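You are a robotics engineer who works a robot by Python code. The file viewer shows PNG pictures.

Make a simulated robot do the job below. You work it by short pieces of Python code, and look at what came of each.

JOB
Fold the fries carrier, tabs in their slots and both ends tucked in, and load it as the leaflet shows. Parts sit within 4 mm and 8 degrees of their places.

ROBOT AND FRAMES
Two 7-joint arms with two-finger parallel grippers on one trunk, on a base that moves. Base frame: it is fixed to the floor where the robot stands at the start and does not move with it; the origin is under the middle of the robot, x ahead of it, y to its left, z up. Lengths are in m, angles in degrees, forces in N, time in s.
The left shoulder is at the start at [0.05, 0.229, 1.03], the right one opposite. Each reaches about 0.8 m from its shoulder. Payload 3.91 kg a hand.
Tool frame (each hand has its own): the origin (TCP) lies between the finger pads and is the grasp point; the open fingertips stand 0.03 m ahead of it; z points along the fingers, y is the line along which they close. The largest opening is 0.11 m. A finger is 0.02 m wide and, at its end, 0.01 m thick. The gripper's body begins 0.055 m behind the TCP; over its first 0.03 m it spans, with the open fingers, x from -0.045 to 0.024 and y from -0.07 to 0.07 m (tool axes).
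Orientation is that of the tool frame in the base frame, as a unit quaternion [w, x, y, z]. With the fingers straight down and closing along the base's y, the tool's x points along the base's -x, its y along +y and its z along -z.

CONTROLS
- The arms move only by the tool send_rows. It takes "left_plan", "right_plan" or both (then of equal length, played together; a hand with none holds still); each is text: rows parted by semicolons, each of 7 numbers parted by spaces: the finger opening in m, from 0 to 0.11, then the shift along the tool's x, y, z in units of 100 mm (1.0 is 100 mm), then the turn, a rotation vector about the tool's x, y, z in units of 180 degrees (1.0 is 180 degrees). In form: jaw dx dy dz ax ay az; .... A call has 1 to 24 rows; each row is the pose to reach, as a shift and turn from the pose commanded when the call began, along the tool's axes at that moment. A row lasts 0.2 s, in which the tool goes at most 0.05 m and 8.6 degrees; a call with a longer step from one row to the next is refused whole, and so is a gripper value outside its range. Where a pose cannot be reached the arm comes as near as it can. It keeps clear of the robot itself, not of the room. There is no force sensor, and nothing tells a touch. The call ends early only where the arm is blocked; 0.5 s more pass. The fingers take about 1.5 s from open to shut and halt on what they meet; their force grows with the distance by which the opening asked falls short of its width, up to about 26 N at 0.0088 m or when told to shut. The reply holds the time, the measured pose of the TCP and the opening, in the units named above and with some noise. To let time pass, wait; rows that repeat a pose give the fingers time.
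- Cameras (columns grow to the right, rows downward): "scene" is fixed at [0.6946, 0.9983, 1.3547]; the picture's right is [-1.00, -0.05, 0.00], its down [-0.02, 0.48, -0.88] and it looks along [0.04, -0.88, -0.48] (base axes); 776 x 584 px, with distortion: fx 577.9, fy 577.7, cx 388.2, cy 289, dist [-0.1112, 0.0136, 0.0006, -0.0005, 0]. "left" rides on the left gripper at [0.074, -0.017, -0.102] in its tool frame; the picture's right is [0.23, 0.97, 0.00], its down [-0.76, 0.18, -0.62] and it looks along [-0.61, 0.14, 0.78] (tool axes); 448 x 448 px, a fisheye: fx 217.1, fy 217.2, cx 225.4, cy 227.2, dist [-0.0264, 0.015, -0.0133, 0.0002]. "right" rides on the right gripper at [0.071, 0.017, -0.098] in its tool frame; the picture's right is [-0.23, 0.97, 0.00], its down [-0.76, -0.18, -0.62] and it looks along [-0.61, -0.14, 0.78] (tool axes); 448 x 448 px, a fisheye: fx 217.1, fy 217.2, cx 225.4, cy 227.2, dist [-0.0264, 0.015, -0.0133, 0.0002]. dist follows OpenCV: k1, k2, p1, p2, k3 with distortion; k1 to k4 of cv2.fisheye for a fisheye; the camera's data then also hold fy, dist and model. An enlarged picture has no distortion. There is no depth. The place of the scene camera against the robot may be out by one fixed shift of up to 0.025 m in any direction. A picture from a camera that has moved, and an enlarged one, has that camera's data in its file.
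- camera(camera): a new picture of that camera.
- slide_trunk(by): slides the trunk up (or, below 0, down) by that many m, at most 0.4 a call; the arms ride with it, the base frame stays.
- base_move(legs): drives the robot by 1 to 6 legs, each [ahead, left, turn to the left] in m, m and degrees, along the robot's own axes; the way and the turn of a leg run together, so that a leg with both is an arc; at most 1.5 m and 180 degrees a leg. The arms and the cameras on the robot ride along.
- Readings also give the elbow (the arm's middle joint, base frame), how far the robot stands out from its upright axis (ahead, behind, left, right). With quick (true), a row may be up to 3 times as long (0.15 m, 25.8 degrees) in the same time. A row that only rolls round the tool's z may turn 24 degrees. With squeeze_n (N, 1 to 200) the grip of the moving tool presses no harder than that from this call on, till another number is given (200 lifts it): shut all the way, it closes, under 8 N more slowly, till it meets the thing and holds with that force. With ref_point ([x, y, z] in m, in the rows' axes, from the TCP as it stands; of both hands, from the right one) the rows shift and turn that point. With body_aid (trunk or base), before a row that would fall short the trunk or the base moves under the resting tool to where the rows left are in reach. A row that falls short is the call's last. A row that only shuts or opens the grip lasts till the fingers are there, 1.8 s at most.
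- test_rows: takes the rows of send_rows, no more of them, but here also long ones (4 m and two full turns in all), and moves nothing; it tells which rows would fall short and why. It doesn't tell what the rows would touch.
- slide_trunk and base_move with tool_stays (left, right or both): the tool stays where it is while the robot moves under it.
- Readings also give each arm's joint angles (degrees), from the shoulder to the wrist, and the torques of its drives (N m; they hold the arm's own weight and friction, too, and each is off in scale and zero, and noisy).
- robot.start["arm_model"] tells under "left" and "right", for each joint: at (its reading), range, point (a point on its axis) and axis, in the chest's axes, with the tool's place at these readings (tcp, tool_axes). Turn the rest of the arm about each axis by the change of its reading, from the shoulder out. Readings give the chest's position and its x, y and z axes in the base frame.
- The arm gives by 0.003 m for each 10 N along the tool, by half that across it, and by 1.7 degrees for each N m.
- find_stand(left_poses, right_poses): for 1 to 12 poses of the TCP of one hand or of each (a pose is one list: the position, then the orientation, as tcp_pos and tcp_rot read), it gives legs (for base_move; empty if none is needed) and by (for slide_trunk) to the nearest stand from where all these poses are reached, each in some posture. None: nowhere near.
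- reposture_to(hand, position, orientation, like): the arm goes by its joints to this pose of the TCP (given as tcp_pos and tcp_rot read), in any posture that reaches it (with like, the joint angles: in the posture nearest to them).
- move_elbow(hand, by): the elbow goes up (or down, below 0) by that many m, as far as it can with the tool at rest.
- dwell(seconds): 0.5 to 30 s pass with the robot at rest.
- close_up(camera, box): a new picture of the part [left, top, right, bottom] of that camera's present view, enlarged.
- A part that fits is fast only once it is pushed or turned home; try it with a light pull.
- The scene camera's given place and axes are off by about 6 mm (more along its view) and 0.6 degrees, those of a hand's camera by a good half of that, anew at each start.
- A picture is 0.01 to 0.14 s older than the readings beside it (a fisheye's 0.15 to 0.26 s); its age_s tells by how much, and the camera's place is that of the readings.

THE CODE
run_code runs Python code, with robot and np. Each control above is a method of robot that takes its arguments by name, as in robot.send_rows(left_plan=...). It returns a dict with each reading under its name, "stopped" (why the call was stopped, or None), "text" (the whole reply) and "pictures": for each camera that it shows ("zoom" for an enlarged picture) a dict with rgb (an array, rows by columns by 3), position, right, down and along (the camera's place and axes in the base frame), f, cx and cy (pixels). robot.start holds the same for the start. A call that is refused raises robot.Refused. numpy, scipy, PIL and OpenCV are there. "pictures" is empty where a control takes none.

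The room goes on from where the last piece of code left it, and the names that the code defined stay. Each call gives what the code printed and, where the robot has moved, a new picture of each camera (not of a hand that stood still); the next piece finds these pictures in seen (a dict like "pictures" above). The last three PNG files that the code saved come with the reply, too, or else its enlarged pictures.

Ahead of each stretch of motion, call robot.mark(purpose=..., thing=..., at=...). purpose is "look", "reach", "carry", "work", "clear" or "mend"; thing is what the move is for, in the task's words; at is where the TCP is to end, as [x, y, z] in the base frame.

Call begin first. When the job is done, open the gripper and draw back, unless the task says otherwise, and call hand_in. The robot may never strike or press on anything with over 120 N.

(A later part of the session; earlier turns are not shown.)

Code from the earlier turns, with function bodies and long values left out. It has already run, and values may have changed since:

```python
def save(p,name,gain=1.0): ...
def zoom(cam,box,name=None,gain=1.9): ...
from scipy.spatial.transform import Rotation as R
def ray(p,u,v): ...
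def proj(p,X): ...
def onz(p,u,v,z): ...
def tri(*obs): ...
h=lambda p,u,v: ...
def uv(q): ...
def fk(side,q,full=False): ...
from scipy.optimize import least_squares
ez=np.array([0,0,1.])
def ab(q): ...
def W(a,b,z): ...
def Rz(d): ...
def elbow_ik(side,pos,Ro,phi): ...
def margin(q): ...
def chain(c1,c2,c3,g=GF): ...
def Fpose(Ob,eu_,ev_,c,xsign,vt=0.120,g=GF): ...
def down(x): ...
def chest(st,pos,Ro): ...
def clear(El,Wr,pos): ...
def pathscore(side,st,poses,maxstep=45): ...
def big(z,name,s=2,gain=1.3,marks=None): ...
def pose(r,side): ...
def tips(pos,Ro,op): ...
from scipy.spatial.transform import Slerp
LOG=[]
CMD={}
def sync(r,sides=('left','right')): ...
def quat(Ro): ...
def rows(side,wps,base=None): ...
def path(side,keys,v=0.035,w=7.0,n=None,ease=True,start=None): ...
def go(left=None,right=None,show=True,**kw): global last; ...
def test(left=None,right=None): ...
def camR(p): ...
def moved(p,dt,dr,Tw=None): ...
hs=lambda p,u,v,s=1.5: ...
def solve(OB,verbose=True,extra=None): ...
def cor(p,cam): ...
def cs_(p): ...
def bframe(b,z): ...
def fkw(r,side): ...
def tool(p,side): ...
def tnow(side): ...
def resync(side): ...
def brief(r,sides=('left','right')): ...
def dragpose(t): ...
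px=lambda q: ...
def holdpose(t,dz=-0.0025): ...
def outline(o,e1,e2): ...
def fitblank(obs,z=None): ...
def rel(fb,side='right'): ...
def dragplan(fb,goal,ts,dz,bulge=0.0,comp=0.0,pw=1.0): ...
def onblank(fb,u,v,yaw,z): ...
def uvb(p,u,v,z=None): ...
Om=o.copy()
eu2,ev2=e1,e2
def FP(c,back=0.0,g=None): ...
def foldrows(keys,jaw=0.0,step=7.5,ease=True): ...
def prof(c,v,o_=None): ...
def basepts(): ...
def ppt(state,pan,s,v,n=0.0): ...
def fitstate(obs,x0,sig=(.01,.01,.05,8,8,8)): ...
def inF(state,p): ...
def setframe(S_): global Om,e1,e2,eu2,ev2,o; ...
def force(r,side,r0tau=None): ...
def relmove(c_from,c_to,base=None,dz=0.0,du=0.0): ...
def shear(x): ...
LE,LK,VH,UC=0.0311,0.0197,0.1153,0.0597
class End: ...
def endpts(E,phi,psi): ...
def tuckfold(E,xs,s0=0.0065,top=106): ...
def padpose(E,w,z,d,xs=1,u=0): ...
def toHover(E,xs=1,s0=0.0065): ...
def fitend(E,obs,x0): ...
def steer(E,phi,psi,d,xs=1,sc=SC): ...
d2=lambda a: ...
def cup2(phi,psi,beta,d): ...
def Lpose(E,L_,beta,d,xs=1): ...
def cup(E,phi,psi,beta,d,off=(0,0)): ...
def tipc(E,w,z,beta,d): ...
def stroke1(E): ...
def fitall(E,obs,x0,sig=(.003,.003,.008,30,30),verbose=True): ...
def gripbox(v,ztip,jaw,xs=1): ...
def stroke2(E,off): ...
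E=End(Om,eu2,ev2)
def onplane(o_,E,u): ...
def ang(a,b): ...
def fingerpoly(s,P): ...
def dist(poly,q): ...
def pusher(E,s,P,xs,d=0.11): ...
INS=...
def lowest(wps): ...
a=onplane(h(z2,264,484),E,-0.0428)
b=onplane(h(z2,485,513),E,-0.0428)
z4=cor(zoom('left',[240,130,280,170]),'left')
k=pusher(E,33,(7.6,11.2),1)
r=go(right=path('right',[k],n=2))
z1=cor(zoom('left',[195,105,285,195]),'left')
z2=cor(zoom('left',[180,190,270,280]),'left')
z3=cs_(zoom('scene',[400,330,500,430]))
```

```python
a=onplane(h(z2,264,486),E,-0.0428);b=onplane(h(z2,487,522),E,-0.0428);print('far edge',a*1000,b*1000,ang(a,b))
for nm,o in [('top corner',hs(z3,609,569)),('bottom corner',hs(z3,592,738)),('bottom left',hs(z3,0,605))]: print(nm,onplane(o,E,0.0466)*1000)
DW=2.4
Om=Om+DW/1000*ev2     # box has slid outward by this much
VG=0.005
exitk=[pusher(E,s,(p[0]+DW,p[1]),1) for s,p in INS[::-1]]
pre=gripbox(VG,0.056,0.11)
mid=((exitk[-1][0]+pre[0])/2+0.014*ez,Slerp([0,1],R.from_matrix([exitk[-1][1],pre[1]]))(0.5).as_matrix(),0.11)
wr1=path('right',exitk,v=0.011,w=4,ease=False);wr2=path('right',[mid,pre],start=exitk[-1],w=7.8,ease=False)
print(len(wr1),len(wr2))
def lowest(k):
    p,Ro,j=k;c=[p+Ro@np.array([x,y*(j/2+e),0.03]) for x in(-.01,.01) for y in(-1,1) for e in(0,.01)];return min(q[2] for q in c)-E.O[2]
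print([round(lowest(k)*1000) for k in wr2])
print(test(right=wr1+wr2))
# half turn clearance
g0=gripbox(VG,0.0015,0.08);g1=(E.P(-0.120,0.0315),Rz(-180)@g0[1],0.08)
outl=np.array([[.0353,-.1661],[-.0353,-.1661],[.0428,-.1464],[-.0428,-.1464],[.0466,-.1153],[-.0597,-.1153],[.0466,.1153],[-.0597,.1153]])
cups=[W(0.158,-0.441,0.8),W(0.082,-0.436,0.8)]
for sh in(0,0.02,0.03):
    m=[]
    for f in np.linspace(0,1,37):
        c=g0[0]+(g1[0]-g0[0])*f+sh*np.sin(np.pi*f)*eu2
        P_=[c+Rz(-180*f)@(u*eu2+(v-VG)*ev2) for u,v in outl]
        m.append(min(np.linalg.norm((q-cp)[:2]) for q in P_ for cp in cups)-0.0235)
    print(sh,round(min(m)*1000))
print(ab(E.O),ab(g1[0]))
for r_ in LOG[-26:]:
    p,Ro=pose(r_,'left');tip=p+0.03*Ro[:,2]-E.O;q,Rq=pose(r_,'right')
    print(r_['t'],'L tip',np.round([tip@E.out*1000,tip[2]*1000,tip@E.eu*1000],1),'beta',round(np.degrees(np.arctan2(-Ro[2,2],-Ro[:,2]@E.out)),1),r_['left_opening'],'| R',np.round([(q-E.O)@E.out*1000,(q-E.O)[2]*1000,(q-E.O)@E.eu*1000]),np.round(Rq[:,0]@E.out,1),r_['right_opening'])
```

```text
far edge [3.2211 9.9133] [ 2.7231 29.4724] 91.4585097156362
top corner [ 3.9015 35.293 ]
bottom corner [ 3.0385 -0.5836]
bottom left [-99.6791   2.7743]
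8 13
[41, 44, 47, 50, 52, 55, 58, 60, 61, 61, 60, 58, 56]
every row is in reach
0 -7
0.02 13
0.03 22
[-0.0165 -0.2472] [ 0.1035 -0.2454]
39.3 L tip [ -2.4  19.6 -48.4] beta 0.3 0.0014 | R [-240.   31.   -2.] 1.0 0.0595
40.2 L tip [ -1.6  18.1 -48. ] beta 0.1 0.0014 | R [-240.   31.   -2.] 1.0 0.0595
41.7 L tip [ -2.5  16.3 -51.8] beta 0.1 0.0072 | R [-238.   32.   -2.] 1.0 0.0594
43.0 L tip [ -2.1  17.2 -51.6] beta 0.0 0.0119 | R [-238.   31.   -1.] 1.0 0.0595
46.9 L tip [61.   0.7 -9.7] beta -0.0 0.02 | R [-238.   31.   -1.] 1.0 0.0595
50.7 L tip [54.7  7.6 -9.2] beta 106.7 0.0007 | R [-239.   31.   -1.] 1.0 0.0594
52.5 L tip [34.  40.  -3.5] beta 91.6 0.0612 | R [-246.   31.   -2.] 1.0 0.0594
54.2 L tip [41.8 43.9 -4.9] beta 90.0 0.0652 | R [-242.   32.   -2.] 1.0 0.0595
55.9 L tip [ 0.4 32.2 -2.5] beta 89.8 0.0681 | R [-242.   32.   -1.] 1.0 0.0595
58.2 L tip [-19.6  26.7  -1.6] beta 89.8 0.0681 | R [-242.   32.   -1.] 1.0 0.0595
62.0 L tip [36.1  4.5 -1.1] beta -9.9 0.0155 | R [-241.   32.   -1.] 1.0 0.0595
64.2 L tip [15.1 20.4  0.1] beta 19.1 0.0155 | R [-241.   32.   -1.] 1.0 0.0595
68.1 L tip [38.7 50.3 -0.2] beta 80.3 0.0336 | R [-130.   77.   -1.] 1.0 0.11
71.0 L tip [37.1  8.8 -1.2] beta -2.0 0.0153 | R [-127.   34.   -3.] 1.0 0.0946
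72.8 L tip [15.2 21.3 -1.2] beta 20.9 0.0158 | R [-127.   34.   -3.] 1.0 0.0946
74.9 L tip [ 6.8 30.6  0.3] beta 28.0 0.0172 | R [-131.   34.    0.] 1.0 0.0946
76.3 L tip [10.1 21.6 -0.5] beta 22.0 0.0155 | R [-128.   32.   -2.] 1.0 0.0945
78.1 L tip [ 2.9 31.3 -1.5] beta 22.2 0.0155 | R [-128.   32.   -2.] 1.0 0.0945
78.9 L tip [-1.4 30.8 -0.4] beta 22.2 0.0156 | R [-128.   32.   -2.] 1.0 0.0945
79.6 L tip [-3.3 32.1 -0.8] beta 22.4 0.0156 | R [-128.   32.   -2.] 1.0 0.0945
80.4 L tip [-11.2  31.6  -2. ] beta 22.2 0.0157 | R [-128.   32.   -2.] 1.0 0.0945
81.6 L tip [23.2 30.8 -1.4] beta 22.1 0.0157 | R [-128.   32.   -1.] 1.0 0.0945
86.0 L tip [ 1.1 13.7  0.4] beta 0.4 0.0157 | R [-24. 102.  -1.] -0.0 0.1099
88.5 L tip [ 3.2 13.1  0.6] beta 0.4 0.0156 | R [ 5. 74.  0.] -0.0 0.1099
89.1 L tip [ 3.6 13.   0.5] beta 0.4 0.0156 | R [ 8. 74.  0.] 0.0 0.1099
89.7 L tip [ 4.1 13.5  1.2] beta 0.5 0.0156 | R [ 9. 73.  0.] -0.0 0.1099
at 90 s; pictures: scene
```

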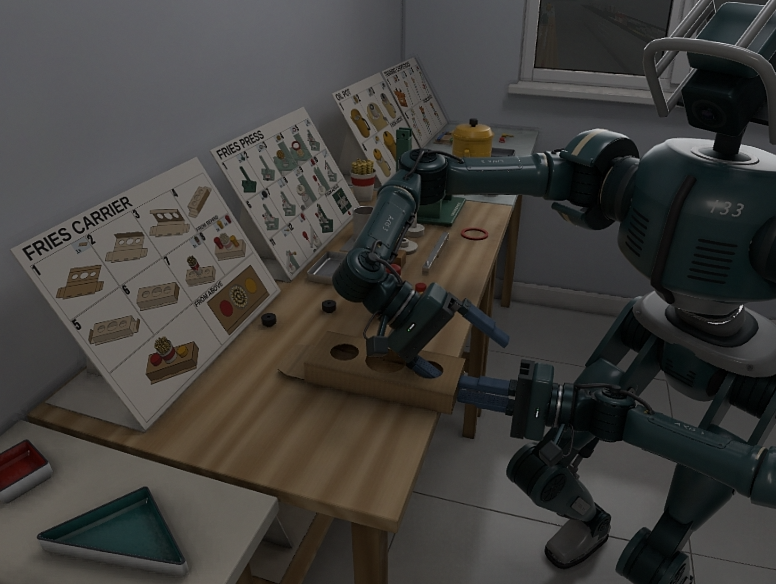

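```python
kl=tipc(E,0.078,0.0,0,0.02)
wl=[tuple(CMD['left'])]*2+path('left',[tipc(E,0.02,0.012,0,0.016),kl],v=0.012)
robot.mark(purpose='clear',thing='fries carrier',at=list(exitk[-1][0]))
r=go(left=wl,right=wr1+wr2)
pl=cor(robot.camera(camera='left')['pictures']['left'],'left');pr=cor(robot.camera(camera='right')['pictures']['right'],'right')
def boxpts(O=None,eu=None,ev=None):
    O=Om if O is None else O;eu=eu2 if eu is None else eu;ev=ev2 if ev is None else ev
    return [O+(UC+u)*eu+v*ev+z*ez for v in(-.1142,.1142) for u,z in((-.0466,.0348),(.0466,.0348),(.0466,-.0008),(-.0597,.0008))]
big(pr,'r.png',2,1.3,boxpts())
z3=cs_(zoom('scene',[270,280,490,445]));big(z3,'z3.png',1.5,2.0,boxpts())
z1=cor(zoom('left',[175,120,285,230]),'left');big(z1,'z1.png',2,2.5,boxpts())
```

```text
t 94.5 stopped None
left pos [0.522  0.35   0.7997] err mm [ 0.3 -1.9 -0.8] (read [-1.   0.5  0.3] ) rot err [ 0.32 -0.2  -0.04] open 0.0195 
   q [49.6, 40.6, -94.0, 118.8, -59.1, -32.0, 19.5] tau [11.07, 1.09, 7.62, 4.61, -0.56, -0.23, -0.17]
right pos [0.7331 0.3032 0.8862] err mm [ 1.1  0.4 -0.2] (read [ 0.   1.8 -0.4] ) rot err [0.01 0.14 0.08] open 0.1099 
   q [106.1, 35.1, -106.2, 81.8, -75.9, 85.2, -83.1] tau [12.75, -0.75, 5.81, -1.99, 0.03, -0.1, -0.02]
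at 95 s; pictures: scene, right, left, r.png, z3.png, z1.png
```

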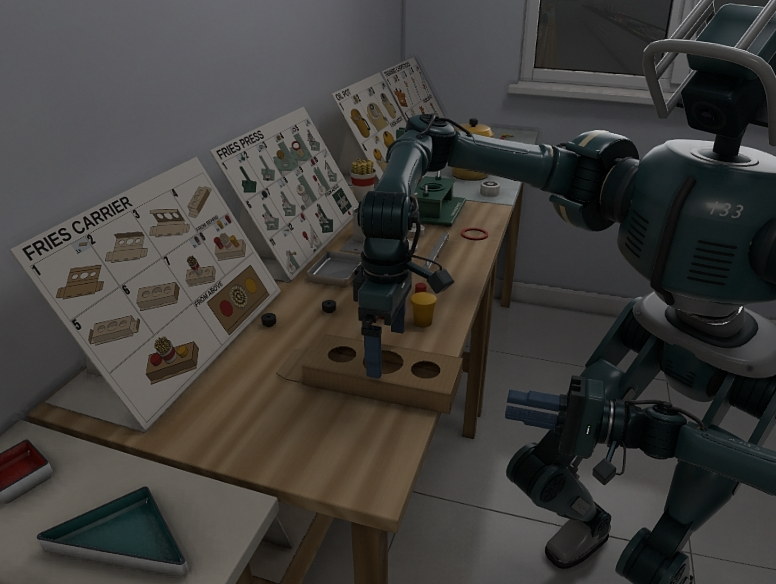

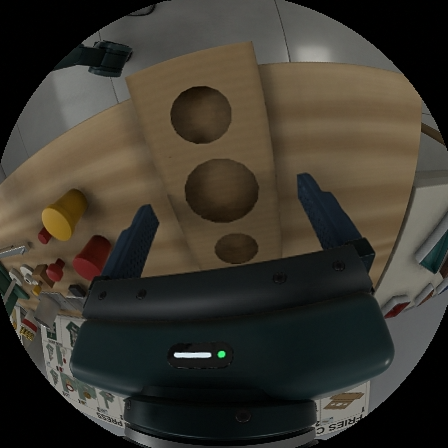

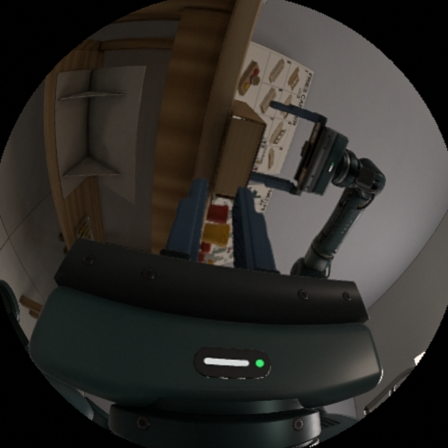

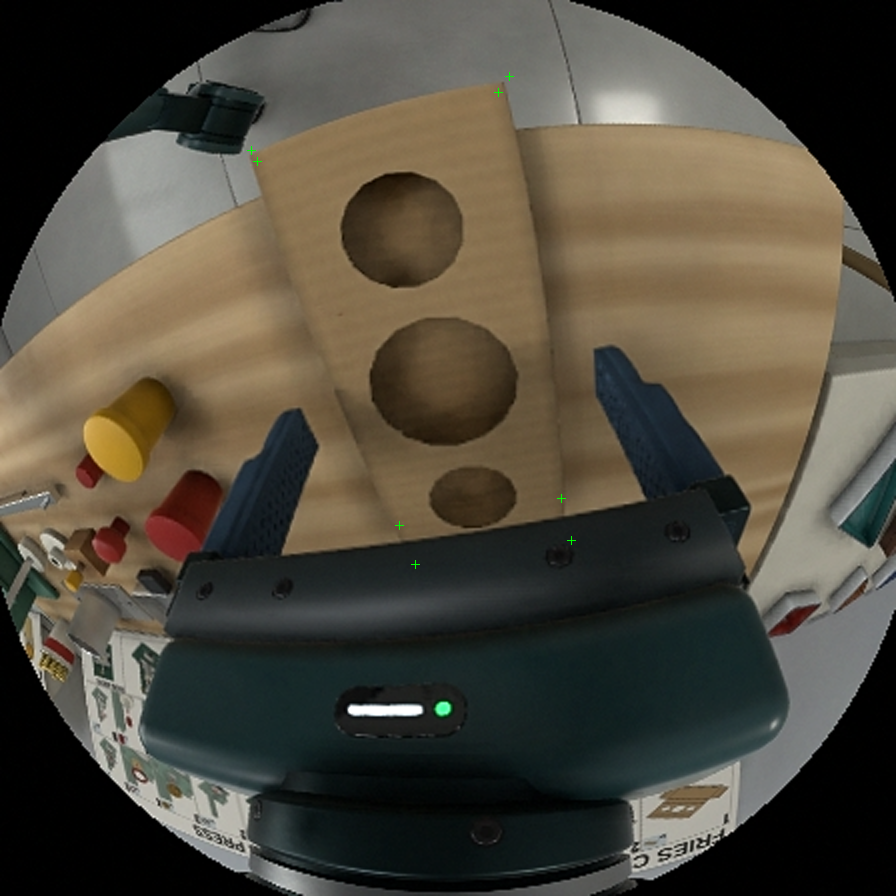

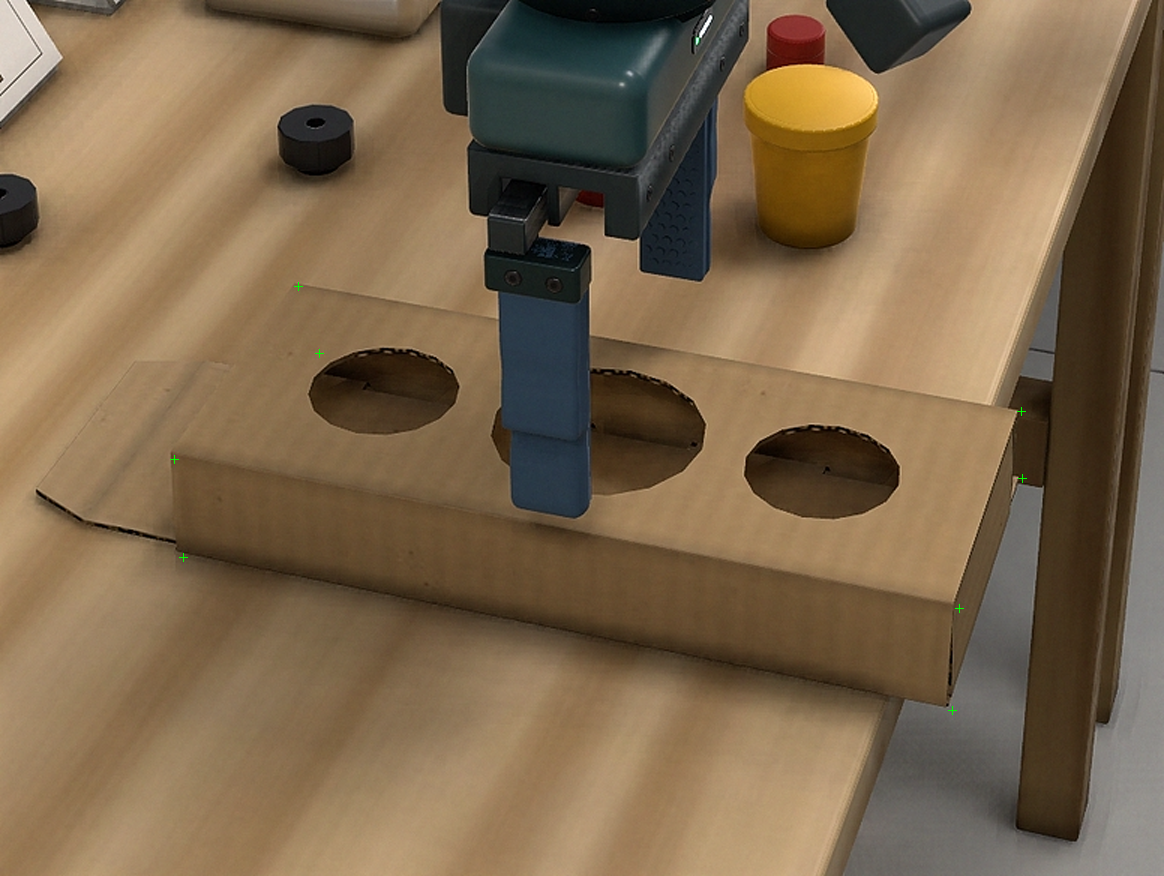

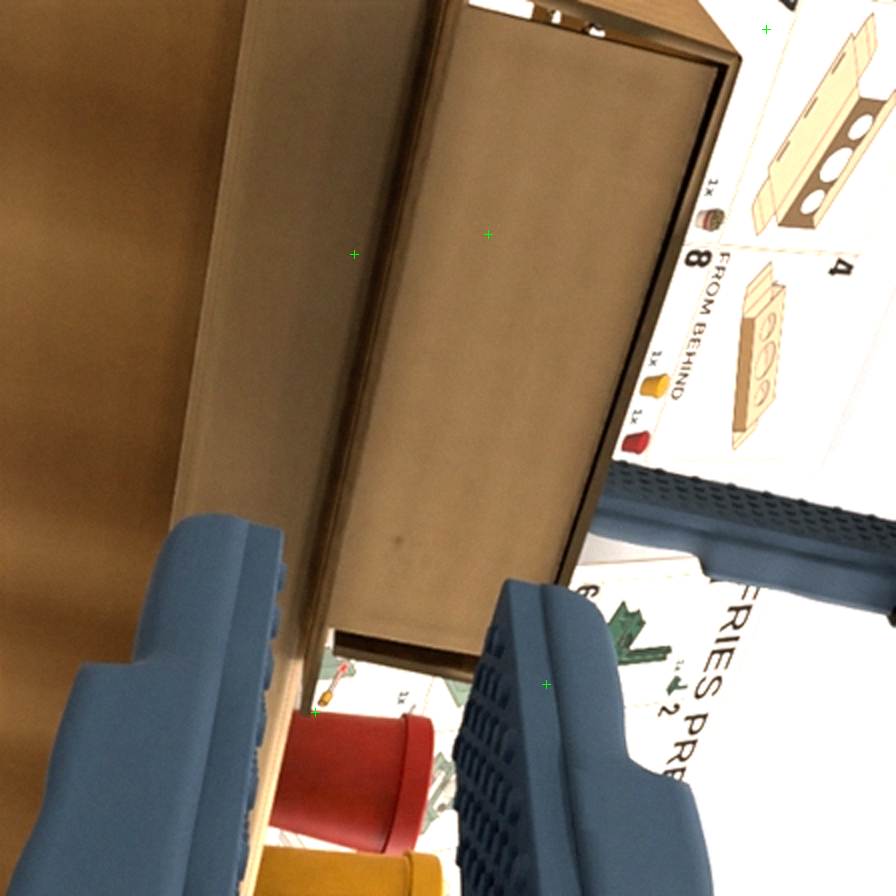

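```python
a=onplane(h(z1,329,628),E,-0.0445);b=onplane(h(z1,480,652),E,-0.0445);print('far edge',a*1000,b*1000,ang(a,b))
a=onplane(h(z1,470,8),E,0.041);b=onplane(h(z1,718,66),E,0.041);print('near edge',a*1000,b*1000,ang(a,b))
def uv(q): d=q-Om-UC*eu2;return np.round(np.array([d@eu2,d@ev2,d[2]])*1000,1)
ZT=Om[2]+0.0348
for nm,o in [('s TB1',hs(z3,952,602)),('s TF1',hs(z3,1018,410)),('s TB2',hs(z3,171,453)),('s TF2',hs(z3,298,286)),('r TB1',h(pr,504,83)),('r TF1',h(pr,252,155))]: print(nm,uv(onz(*o,ZT)))
z5=cor(zoom('right',[20,170,130,290]),'right');big(z5,'z5.png',2,1.8)
z6=cs_(zoom('scene',[390,270,460,335]));big(z6,'z6.png',1.5,2.0)
z7=cor(zoom('left',[185,190,255,260]),'left');big(z7,'z7.png',2,1.6)
```

```text
far edge [1.2359 0.0302] [-0.726  23.6776] 94.7425418124691
near edge [ 2.2593 -0.0326] [-2.4348 31.4812] 98.47213573729546
s TB1 [ 44.9 112.1  34.8]
s TF1 [-46.8 113.2  34.8]
s TB2 [  44.5 -116.2   34.8]
s TF2 [ -46.8 -114.2   34.8]
r TB1 [ 44.4 111.8  34.8]
r TF1 [-46.8 111.9  34.8]
at 95 s; pictures: z5.png, z6.png, z7.png
```

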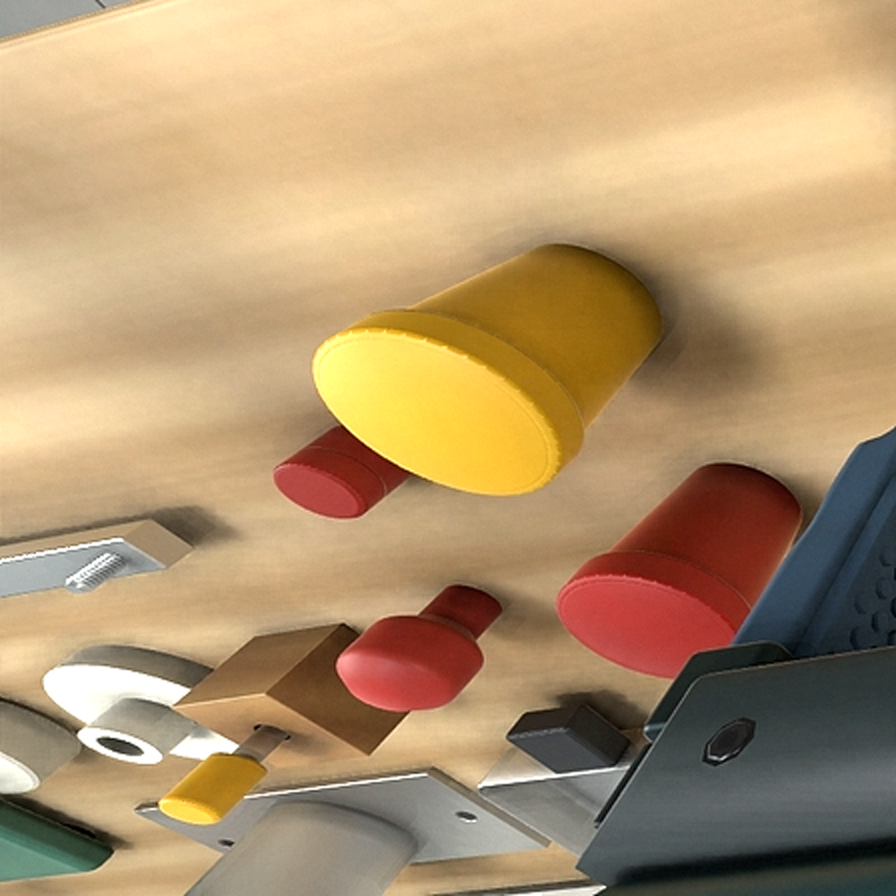

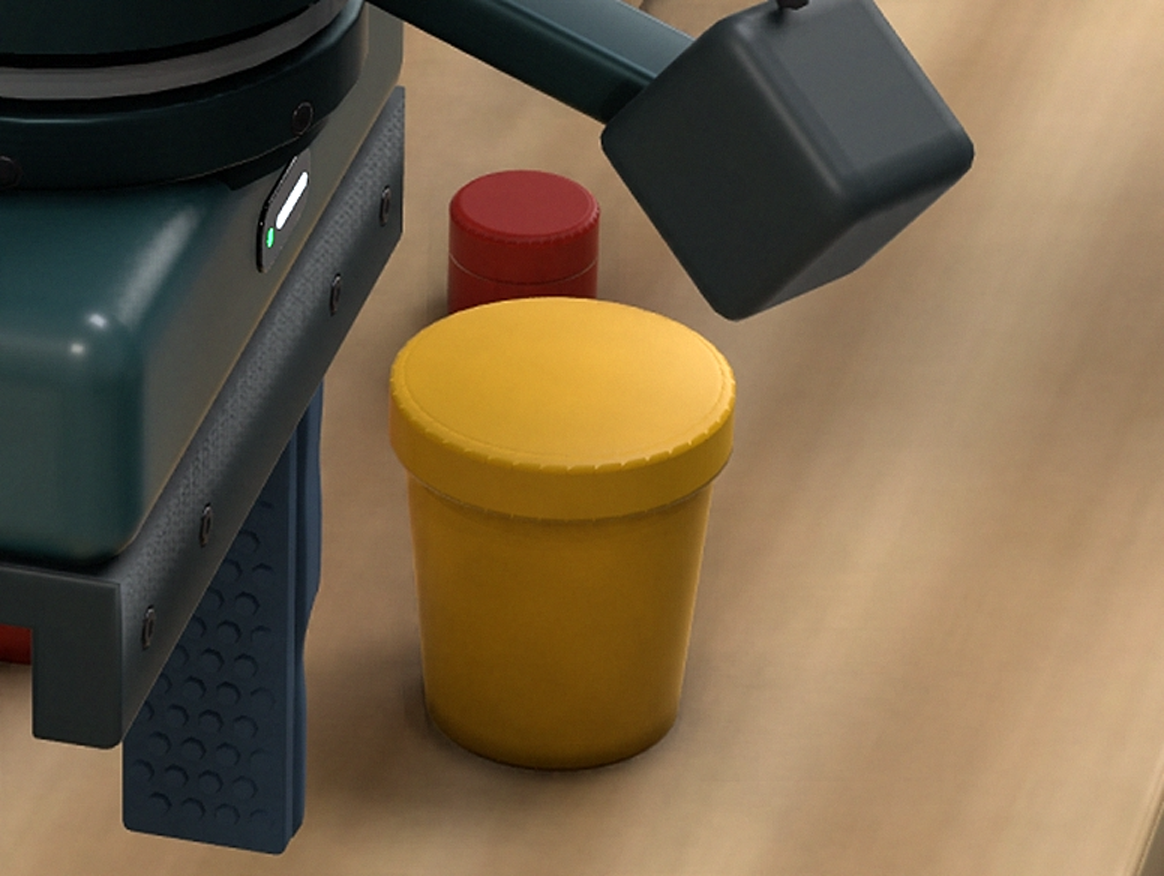

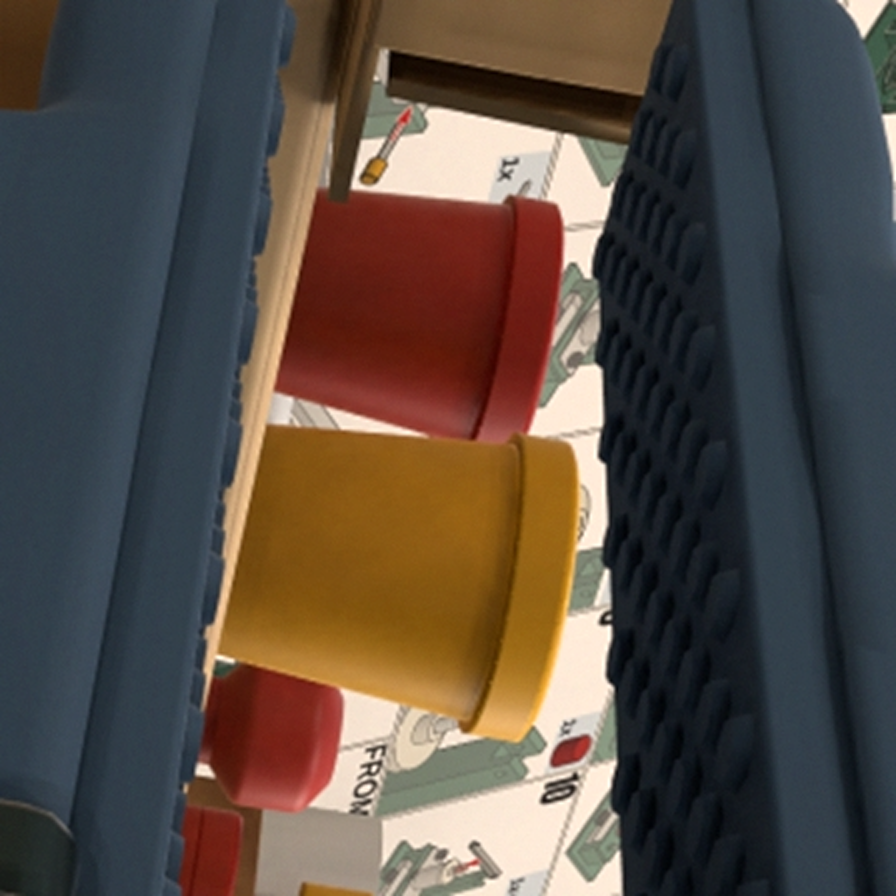

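```python
ZTab=0.7997
def circ(c,r,z,n=240):
    a=np.linspace(0,2*np.pi,n,endpoint=False);return np.stack([c[0]+r*np.cos(a),c[1]+r*np.sin(a),np.full(n,z)],1)
def cres(o,c,r,z):
    P_=proj(o[0],circ(c,r,z));q=np.array(o[1:]);i=np.argmin(np.linalg.norm(P_-q,axis=1));tt=P_[(i+1)%len(P_)]-P_[i-1];tt/=np.linalg.norm(tt)+1e-12
    d=q-P_[i];return (tt[0]*d[1]-tt[1]*d[0])/o[0]['f']*np.linalg.norm(np.r_[c[:2],z]-o[0]['position'])*1000
obsY=[('top',hs(z6,*p)) for p in[(391,375),(736,382),(560,297),(560,470)]]+[('lb',hs(z6,560,520))]+[('base',hs(z6,*p)) for p in[(555,769),(426,712),(679,718)]]
obsY+=[('top',h(z5,*p)) for p in[(313,368),(520,493),(420,480),(340,420)]]+[('base',h(z5,*p)) for p in[(555,243),(663,320),(622,263)]]
def fY(x):
    c=x[:2];D={'top':(x[2],ZTab+x[3]),'lb':(x[2],ZTab+x[3]-x[5]),'base':(x[4],ZTab)}
    return [cres(o,c,*D[k]) for k,o in obsY]
s=least_squares(fY,np.r_[W(0.082,-0.436,0)[:2],0.0225,0.055,0.017,0.007],x_scale=0.001,diff_step=1e-4);print(s.x*1000,np.round(s.fun,1));xY=s.x;print(ab(np.r_[xY[:2],0]))
obsR=[('top',h(z5,*p)) for p in[(557,603),(670,678),(600,656)]]+[('base',h(z5,*p)) for p in[(730,463),(802,513),(775,478)]]
def fR(x):
    D={'top':(xY[2],ZTab+xY[3]),'base':(xY[4],ZTab)};return [cres(o,x,*D[k]) for k,o in obsR]
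s=least_squares(fR,W(0.158,-0.441,0)[:2],x_scale=0.001,diff_step=1e-4);print(s.x*1000,np.round(s.fun,1));xR=s.x;print(ab(np.r_[xR[:2],0]))
mk=np.vstack([circ(c,r,z,24) for c in(xY,xR) for r,z in((xY[2],ZTab+xY[3]),(xY[4],ZTab))])
big(z7,'z7.png',2,1.6,mk);big(z5,'z5.png',2,1.8,mk)
```

```text
[679.1763 127.2285  22.2883  50.1777  16.8635   7.4958] [-0.1  0.9  0.5 -0.   0.  -0.9 -0.3  0.7 -0.6  0.   1.  -0.7 -0.4  0.1  0.5]
[ 0.0827 -0.4287]
[749.0824 105.6458] [-0.2 -0.6 -0.2 -0.3 -0.3 -0.2]
[ 0.1557 -0.4327]
at 95 s; pictures: z7.png, z5.png
```

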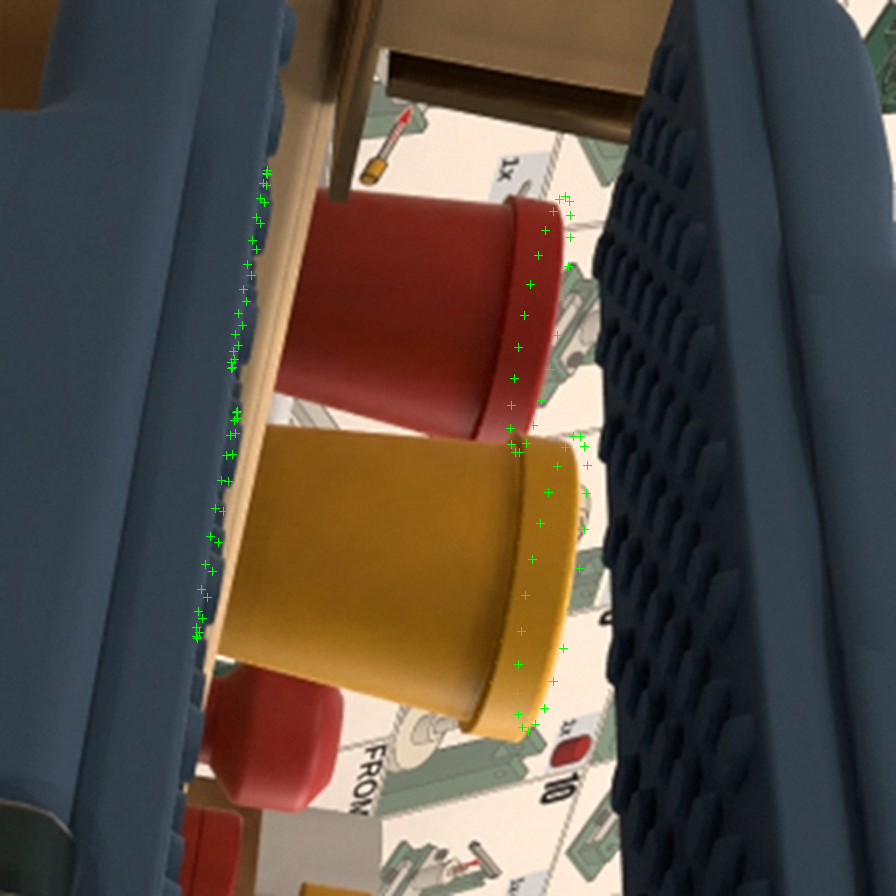

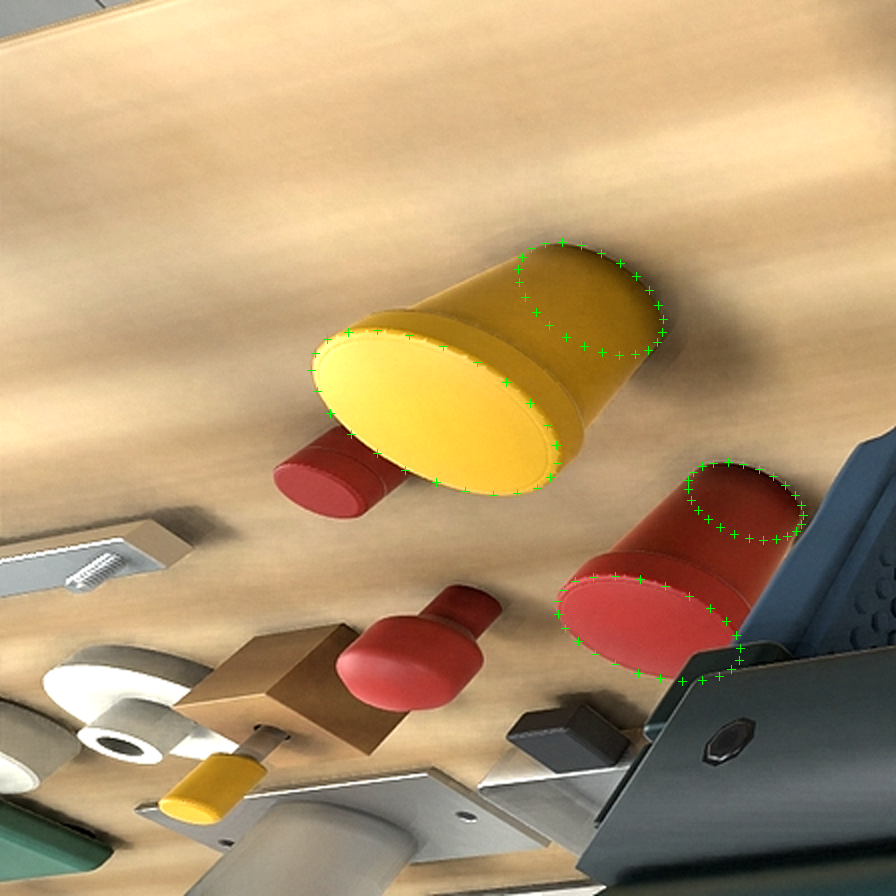

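```python
Om=Om-0.0011*eu2-0.0017*ev2
cups=[np.r_[xY[:2],0],np.r_[xR[:2],0]]
g0=gripbox(VG,0.0015,0.08);gE=E.P(-0.1203,0.0315)
def turnk(f,sh=0.04):
    return (g0[0]+(gE-g0[0])*f+sh*np.sin(np.pi*f)*eu2+(0.010+0.012*np.sin(np.pi*f))*ez,Rz(-180*f)@g0[1],0.08)
m=[]
for f in np.linspace(0,1,73):
    c=turnk(f)[0];P_=[c+Rz(-180*f)@(u*eu2+(v-VG)*ev2) for u,v in outl]
    m.append((min(np.linalg.norm((q-cp)[:2]) for q in P_ for cp in cups)-0.0225,max((q-E.O)@E.out for q in P_)))
m=np.array(m);print('clear of cups',m[:,0].min(),'max w',m[:,1].max())
g1=(gE,Rz(-180)@g0[1],0.08)
vel=np.r_[0.3,0.65,np.ones(20),0.65,0.3];fs=np.cumsum(vel)/vel.sum()
wturn=[(g0[0]+0.004*ez,g0[1],0.08),(g0[0]+0.009*ez,g0[1],0.08)]+[turnk(f) for f in fs]+[(gE+0.004*ez,g1[1],0.08),g1]
print(np.diff(fs).max()*180,len(wturn))
wd=path('right',[gripbox(VG,0.0015,0.11)],v=0.018)
print(test(right=wd+[g0]+wturn[::2]))
assert m[:,0].min()>0.015 and m[:,1].max()<0.065
robot.mark(purpose='reach',thing='fries carrier',at=list(g0[0]))
r=go(right=wd+[g0],squeeze_n=14)
if not r['stopped'] and 0.092<r['right_opening']<0.097:
    robot.mark(purpose='carry',thing='fries carrier',at=list(gE))
    r=go(right=wturn)
z3=cs_(zoom('scene',[290,280,530,460]));big(z3,'z3.png',1.5,2.0)
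z1=cor(zoom('left',[150,90,310,250]),'left');big(z1,'z1.png',2,2.2)
```

```text
clear of cups 0.02437687249975467 max w 0.05512762074579111
8.219178082191783 28
right hand would fall short: row 20 (row 20: joint 7 at its end (1 is at the shoulder); short by 0.001 m and 91.0 degrees; another posture of the arm reaches the last pose; with body_aid the robot looks for a place from which the rows are in reach)
t 97.0 stopped None
right pos [0.7316 0.302  0.8317] err mm [-1.8  0.7 -0.3] (read [-0.7  0.6 -1.2] ) rot err [-0.27  0.33 -0.04] open 0.0947 
   q [100.7, 35.4, -107.9, 82.7, -79.6, 80.1, -82.2] tau [11.67, -1.29, 5.21, -1.94, 0.17, -0.12, -0.11]
t 103.4 stopped None
right pos [0.7434 0.3022 0.8414] err mm [-0.7  2.3  9.5] (read [-0.2  1.1 10. ] ) rot err [-0.22 -0.29  0.44] open 0.0945 
   q [109.4, 32.0, -121.1, 80.3, -69.8, 73.7, 93.2] tau [4.88, -1.94, 0.63, -1.34, 0.04, -0.55, 0.25]
at 103 s; pictures: scene, right, z3.png, z1.png
```

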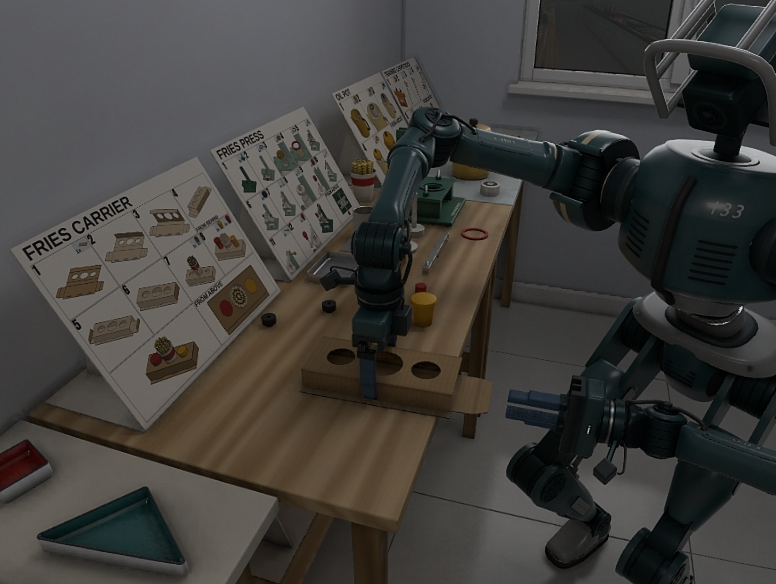

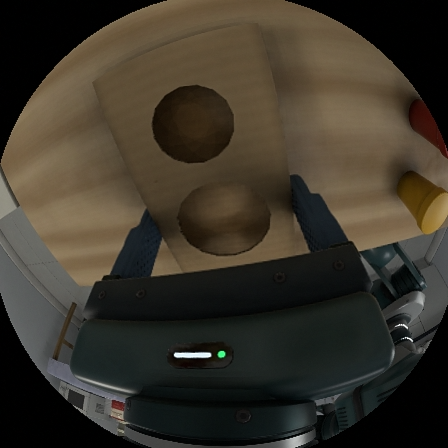

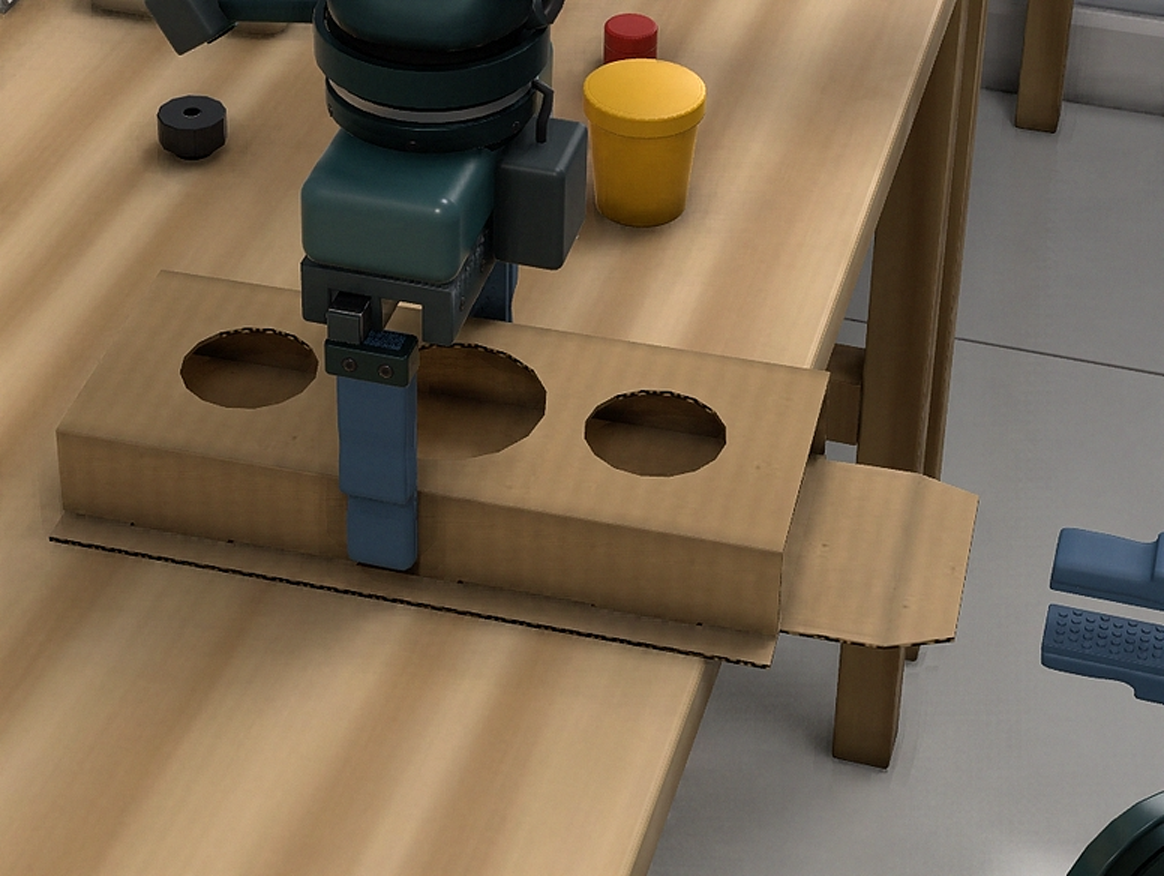

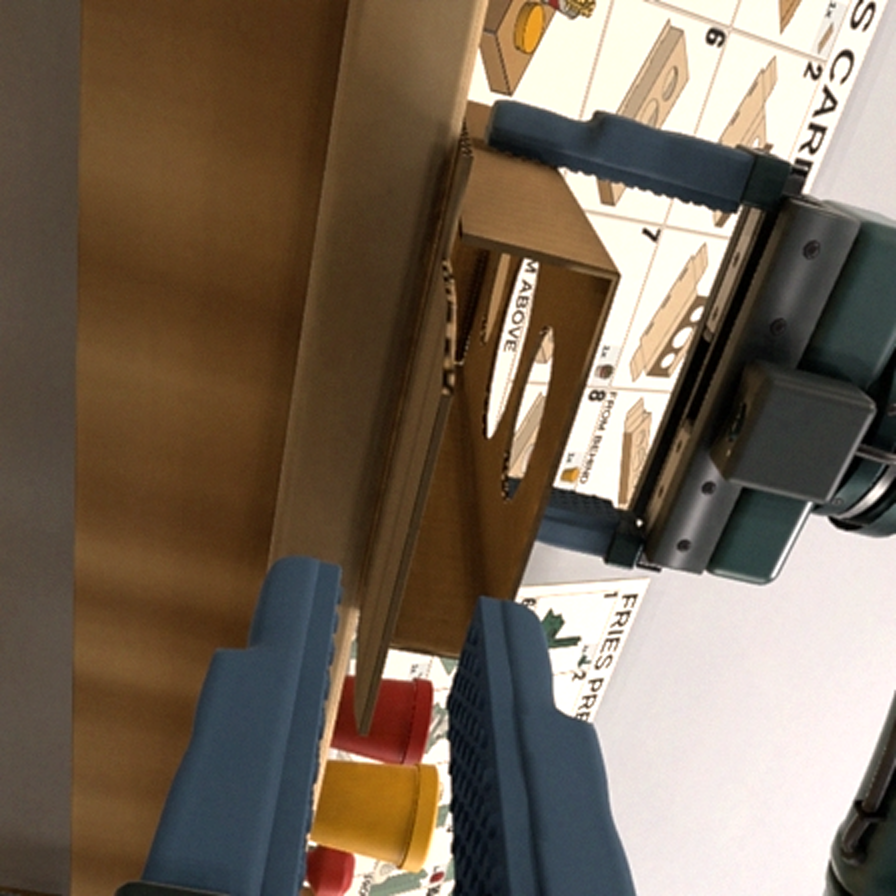

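```python
print(r['text'])
print(LOG[-2]['text'])
z4=cs_(zoom('scene',[345,360,405,410]));big(z4,'z4.png',1.5,2.2)
z2=cor(zoom('left',[215,95,275,155]),'left');big(z2,'z2.png',2,2.5)
pr=cor(robot.camera(camera='right')['pictures']['right'],'right');big(pr,'r.png',2,1.8)
def wz(q): d=q-E.O;return np.round(np.array([d@E.out,d@E.eu,d[2]])*1000,1)
for nm,o,z in [('top near left',hs(z3,783,552),.0348),('top near right',hs(z3,829,372),.0348),('top far left',hs(z3,57,432),.0348),('top far right',hs(z3,162,270),.0348),('lip near',hs(z3,770,664),.0008),('lip far',hs(z3,50,537),.0008),('tuck l',hs(z3,955,637),.0008),('tuck r',hs(z3,979,496),.0008)]: print(nm,wz(onz(*o,E.O[2]+z)))
for nm,o1,o2 in [('top near left',hs(z3,783,552),h(z1,621,275)),('lip near',hs(z3,770,665),h(z1,467,132)),('tuck l',hs(z3,955,638),h(z1,450,395)),('tuck r',hs(z3,979,496),h(z1,366,735))]:
    X_,e=tri(o1,o2);print(nm,wz(X_),np.round(np.array(e)*1000,1))
```

```text
t: 103.4
left_tcp_pos: [0.5214, 0.3523, 0.8021]
left_tcp_rot: [0.554, 0.554, 0.436, 0.441]
left_opening: 0.0195
left_joint angles: [49.6, 40.6, -94.0, 118.8, -59.2, -32.0, 19.6]
left_joint torques: [11.34, 0.84, 7.67, 4.6, -0.55, -0.18, -0.21]
left_elbow: [0.116, 0.5889, 0.8629]
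right_tcp_pos: [0.7439, 0.301, 0.842]
right_tcp_rot: [0.002, 0.994, -0.111, 0.002]
right_opening: 0.0945
right_joint angles: [109.4, 32.0, -121.1, 80.3, -69.8, 73.7, 93.2]
right_joint torques: [4.88, -1.94, 0.63, -1.34, 0.04, -0.55, 0.25]
right_elbow: [0.6755, 0.0207, 1.1057]
right joints allow a turn about the tool's z of: [80.0, -260.0]
trunk travel left (down, up): [-0.25, 0.253]
robot x, y, heading: [0.1933, 0.1146, 39.9]
stands out: [0.599, 0.295, 0.476, 0.453]
chest position: [0.1954, 0.1158, 1.0285]
chest axes: [[0.7709, 0.6369, 0.0017], [-0.6369, 0.7709, -0.0006], [-0.0017, -0.0006, 1.0]]
t: 100.2
left_tcp_pos: [0.5207, 0.3523, 0.8009]
left_tcp_rot: [0.554, 0.555, 0.437, 0.441]
left_opening: 0.0195
left_joint angles: [49.5, 40.6, -93.9, 118.7, -59.4, -31.9, 19.7]
left_joint torques: [11.16, 1.34, 7.74, 4.64, -0.6, -0.25, -0.19]
left_elbow: [0.1134, 0.5868, 0.8688]
right_tcp_pos: [0.7484, 0.3404, 0.8528]
right_tcp_rot: [-0.001, 0.784, 0.621, -0.001]
right_opening: 0.0945
right_joint angles: [103.8, 26.9, -111.9, 70.4, -72.7, 79.9, 2.3]
right_joint torques: [14.3, -1.13, 5.45, -2.37, -0.01, -0.1, -0.11]
right_elbow: [0.6744, 0.0533, 1.0904]
right joints allow a turn about the tool's z of: [180.0, -170.0]
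trunk travel left (down, up): [-0.25, 0.253]
robot x, y, heading: [0.1933, 0.1147, 39.9]
stands out: [0.663, 0.295, 0.475, 0.425]
chest position: [0.1966, 0.1153, 1.0303]
chest axes: [[0.7709, 0.637, 0.0], [-0.637, 0.7709, 0.0001], [0.0001, -0.0001, 1.0]]
top near left [ 2.  44.9 34.8]
top near right [ -1.4 -47.8  34.8]
top far left [-226.    53.3   34.8]
top far right [-229.6  -40.4   34.8]
lip near [ 2.  55.4  0.8]
lip far [-226.6   63.2    0.8]
tuck l [52.8 27.6  0.8]
tuck r [ 50.4 -42.1   0.8]
top near left [ 1.8 43.5 33.5] [0.1 0.1]
lip near [ 2.  57.8  0. ] [2. 2.]
tuck l [52.9 29.2  1.6] [0.1 0.1]
tuck r [ 50.4 -40.5   1.8] [0.2 0.2]
at 103 s; pictures: z4.png, z2.png, r.png
```

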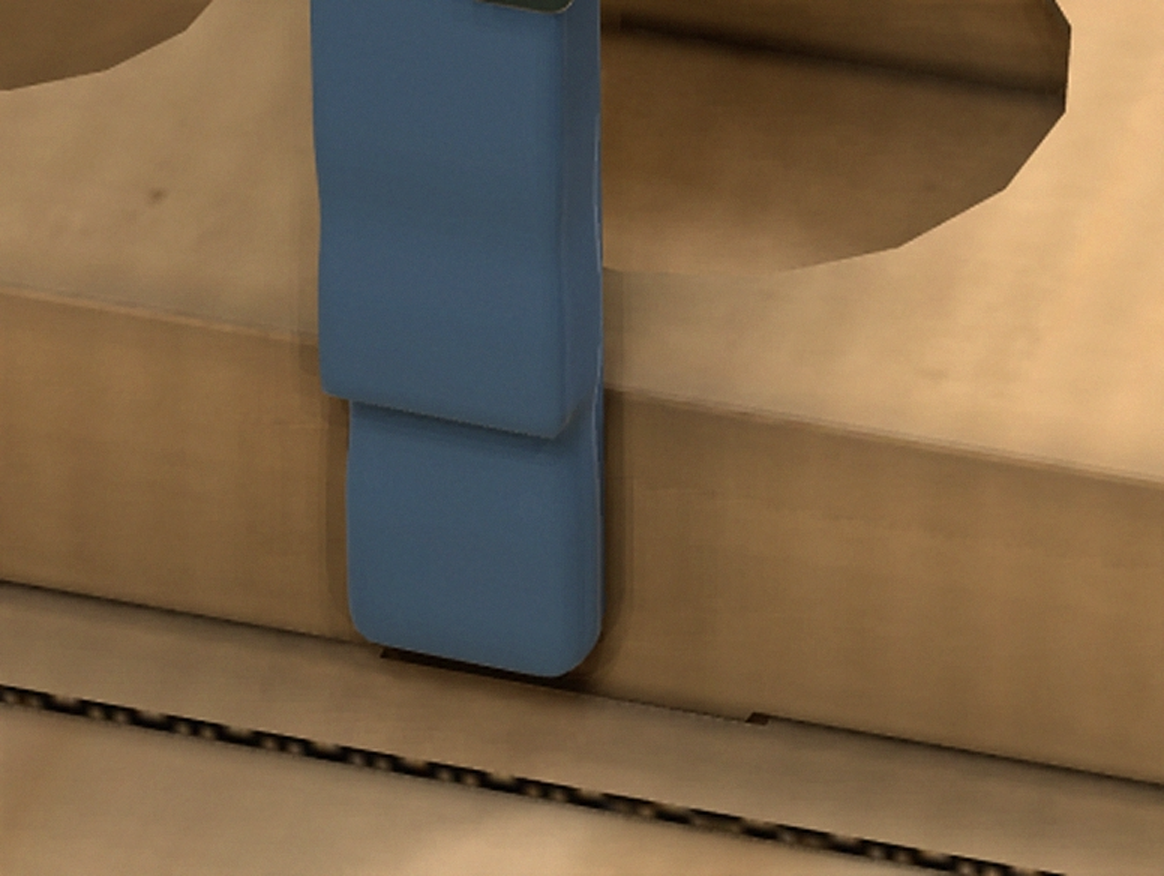

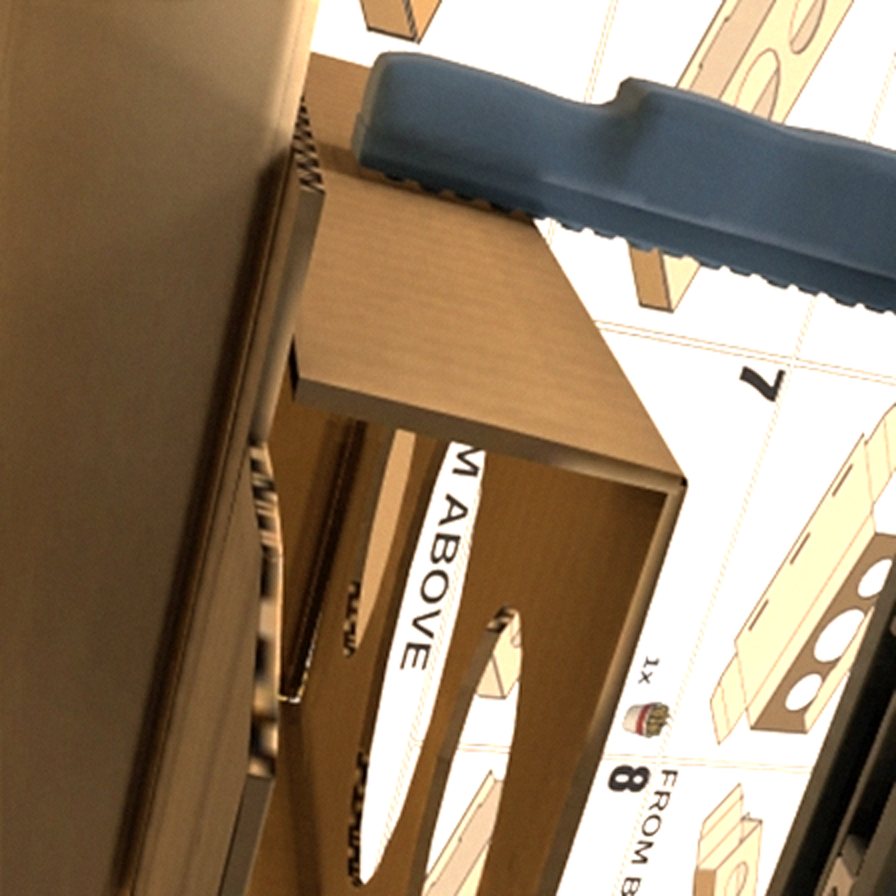

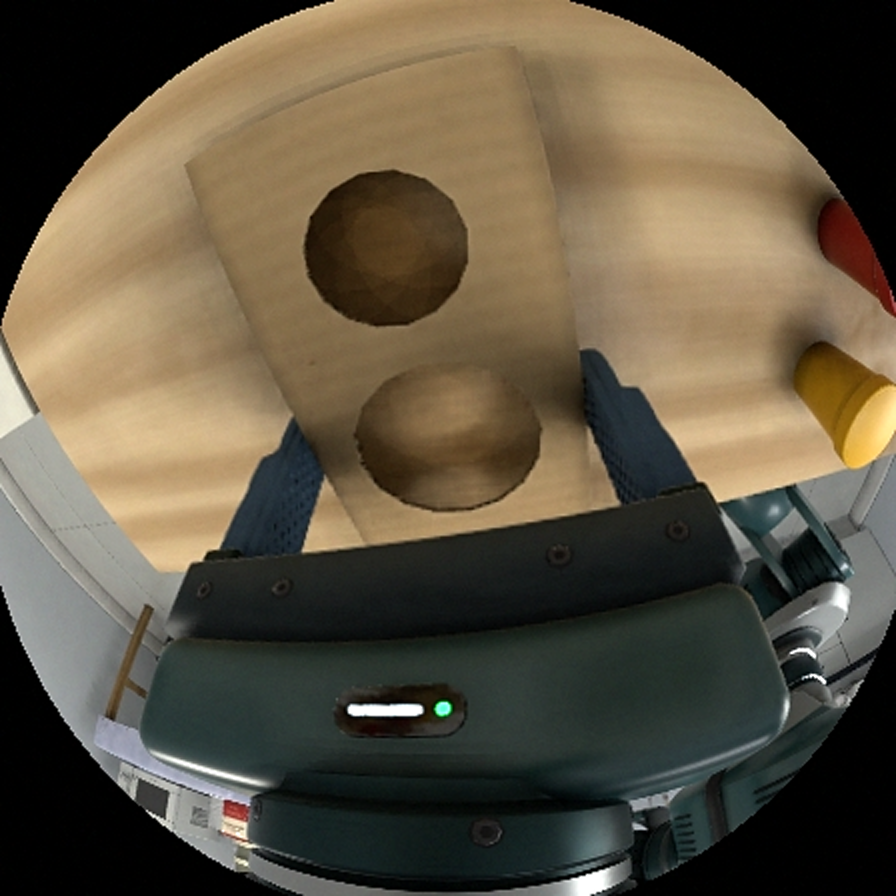

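```python
E1old=E
out2=Rz(2.1)@E.out if (Rz(2.1)@E.out)@E.eu<0 else Rz(-2.1)@E.out
eL=np.cross(out2,ez)
O2=E.P(0.0011,0,-0.0036)
E=End(O2-UC*eL-VH*out2,eL,out2)
print(E.O,E.out,E.eu,np.degrees(np.arctan2(eL[1],eL[0])))
kp=(*E.pinch(0,0,1,0.0065),0.02);kp=(kp[0]+0.0008*ez,kp[1],0.02)
wl=path('left',[kp],v=0.014)
p,Ro,j=CMD['right']
wr=[(p+dz*ez,Ro,j) for dz in(0.002,0.0045,0.0058)]
robot.mark(purpose='reach',thing='tuck flap of the second end',at=kp[0].round(3).tolist())
r=go(left=wl,right=wr)
zl=cor(zoom('left',[150,100,310,260]),'left');big(zl,'a.png',2,2.2,endpts(E,0,0))
zA=cs_(zoom('scene',[420,335,550,433]));big(zA,'b.png',1.5,2.4,endpts(E,0,0))
```

```text
[0.625  0.3241 0.8005] [-0.9814  0.1918  0.    ] [ 0.1918  0.9814 -0.    ] 78.93953702461994
t 104.8 stopped None
left pos [0.5596 0.3362 0.8017] err mm [ 0.9 -0.8  0.4] (read [ 0.2  0.7 -0.5] ) rot err [-0.09 -0.23 -0.16] open 0.0195 
   q [51.0, 32.8, -93.6, 113.8, -52.3, -35.3, 14.5] tau [13.28, -0.22, 7.92, 4.58, -0.57, -0.09, -0.18]
right pos [0.7439 0.3013 0.8413] err mm [-0.1  1.4  3.5] (read [-0.2  0.7  3.9] ) rot err [-0.28 -0.22  0.12] open 0.0943 
   q [109.5, 32.1, -121.1, 80.5, -69.8, 73.8, 93.5] tau [9.98, -0.83, 3.46, -2.26, 0.07, 0.02, 0.08]
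at 105 s; pictures: scene, left, a.png, b.png
```

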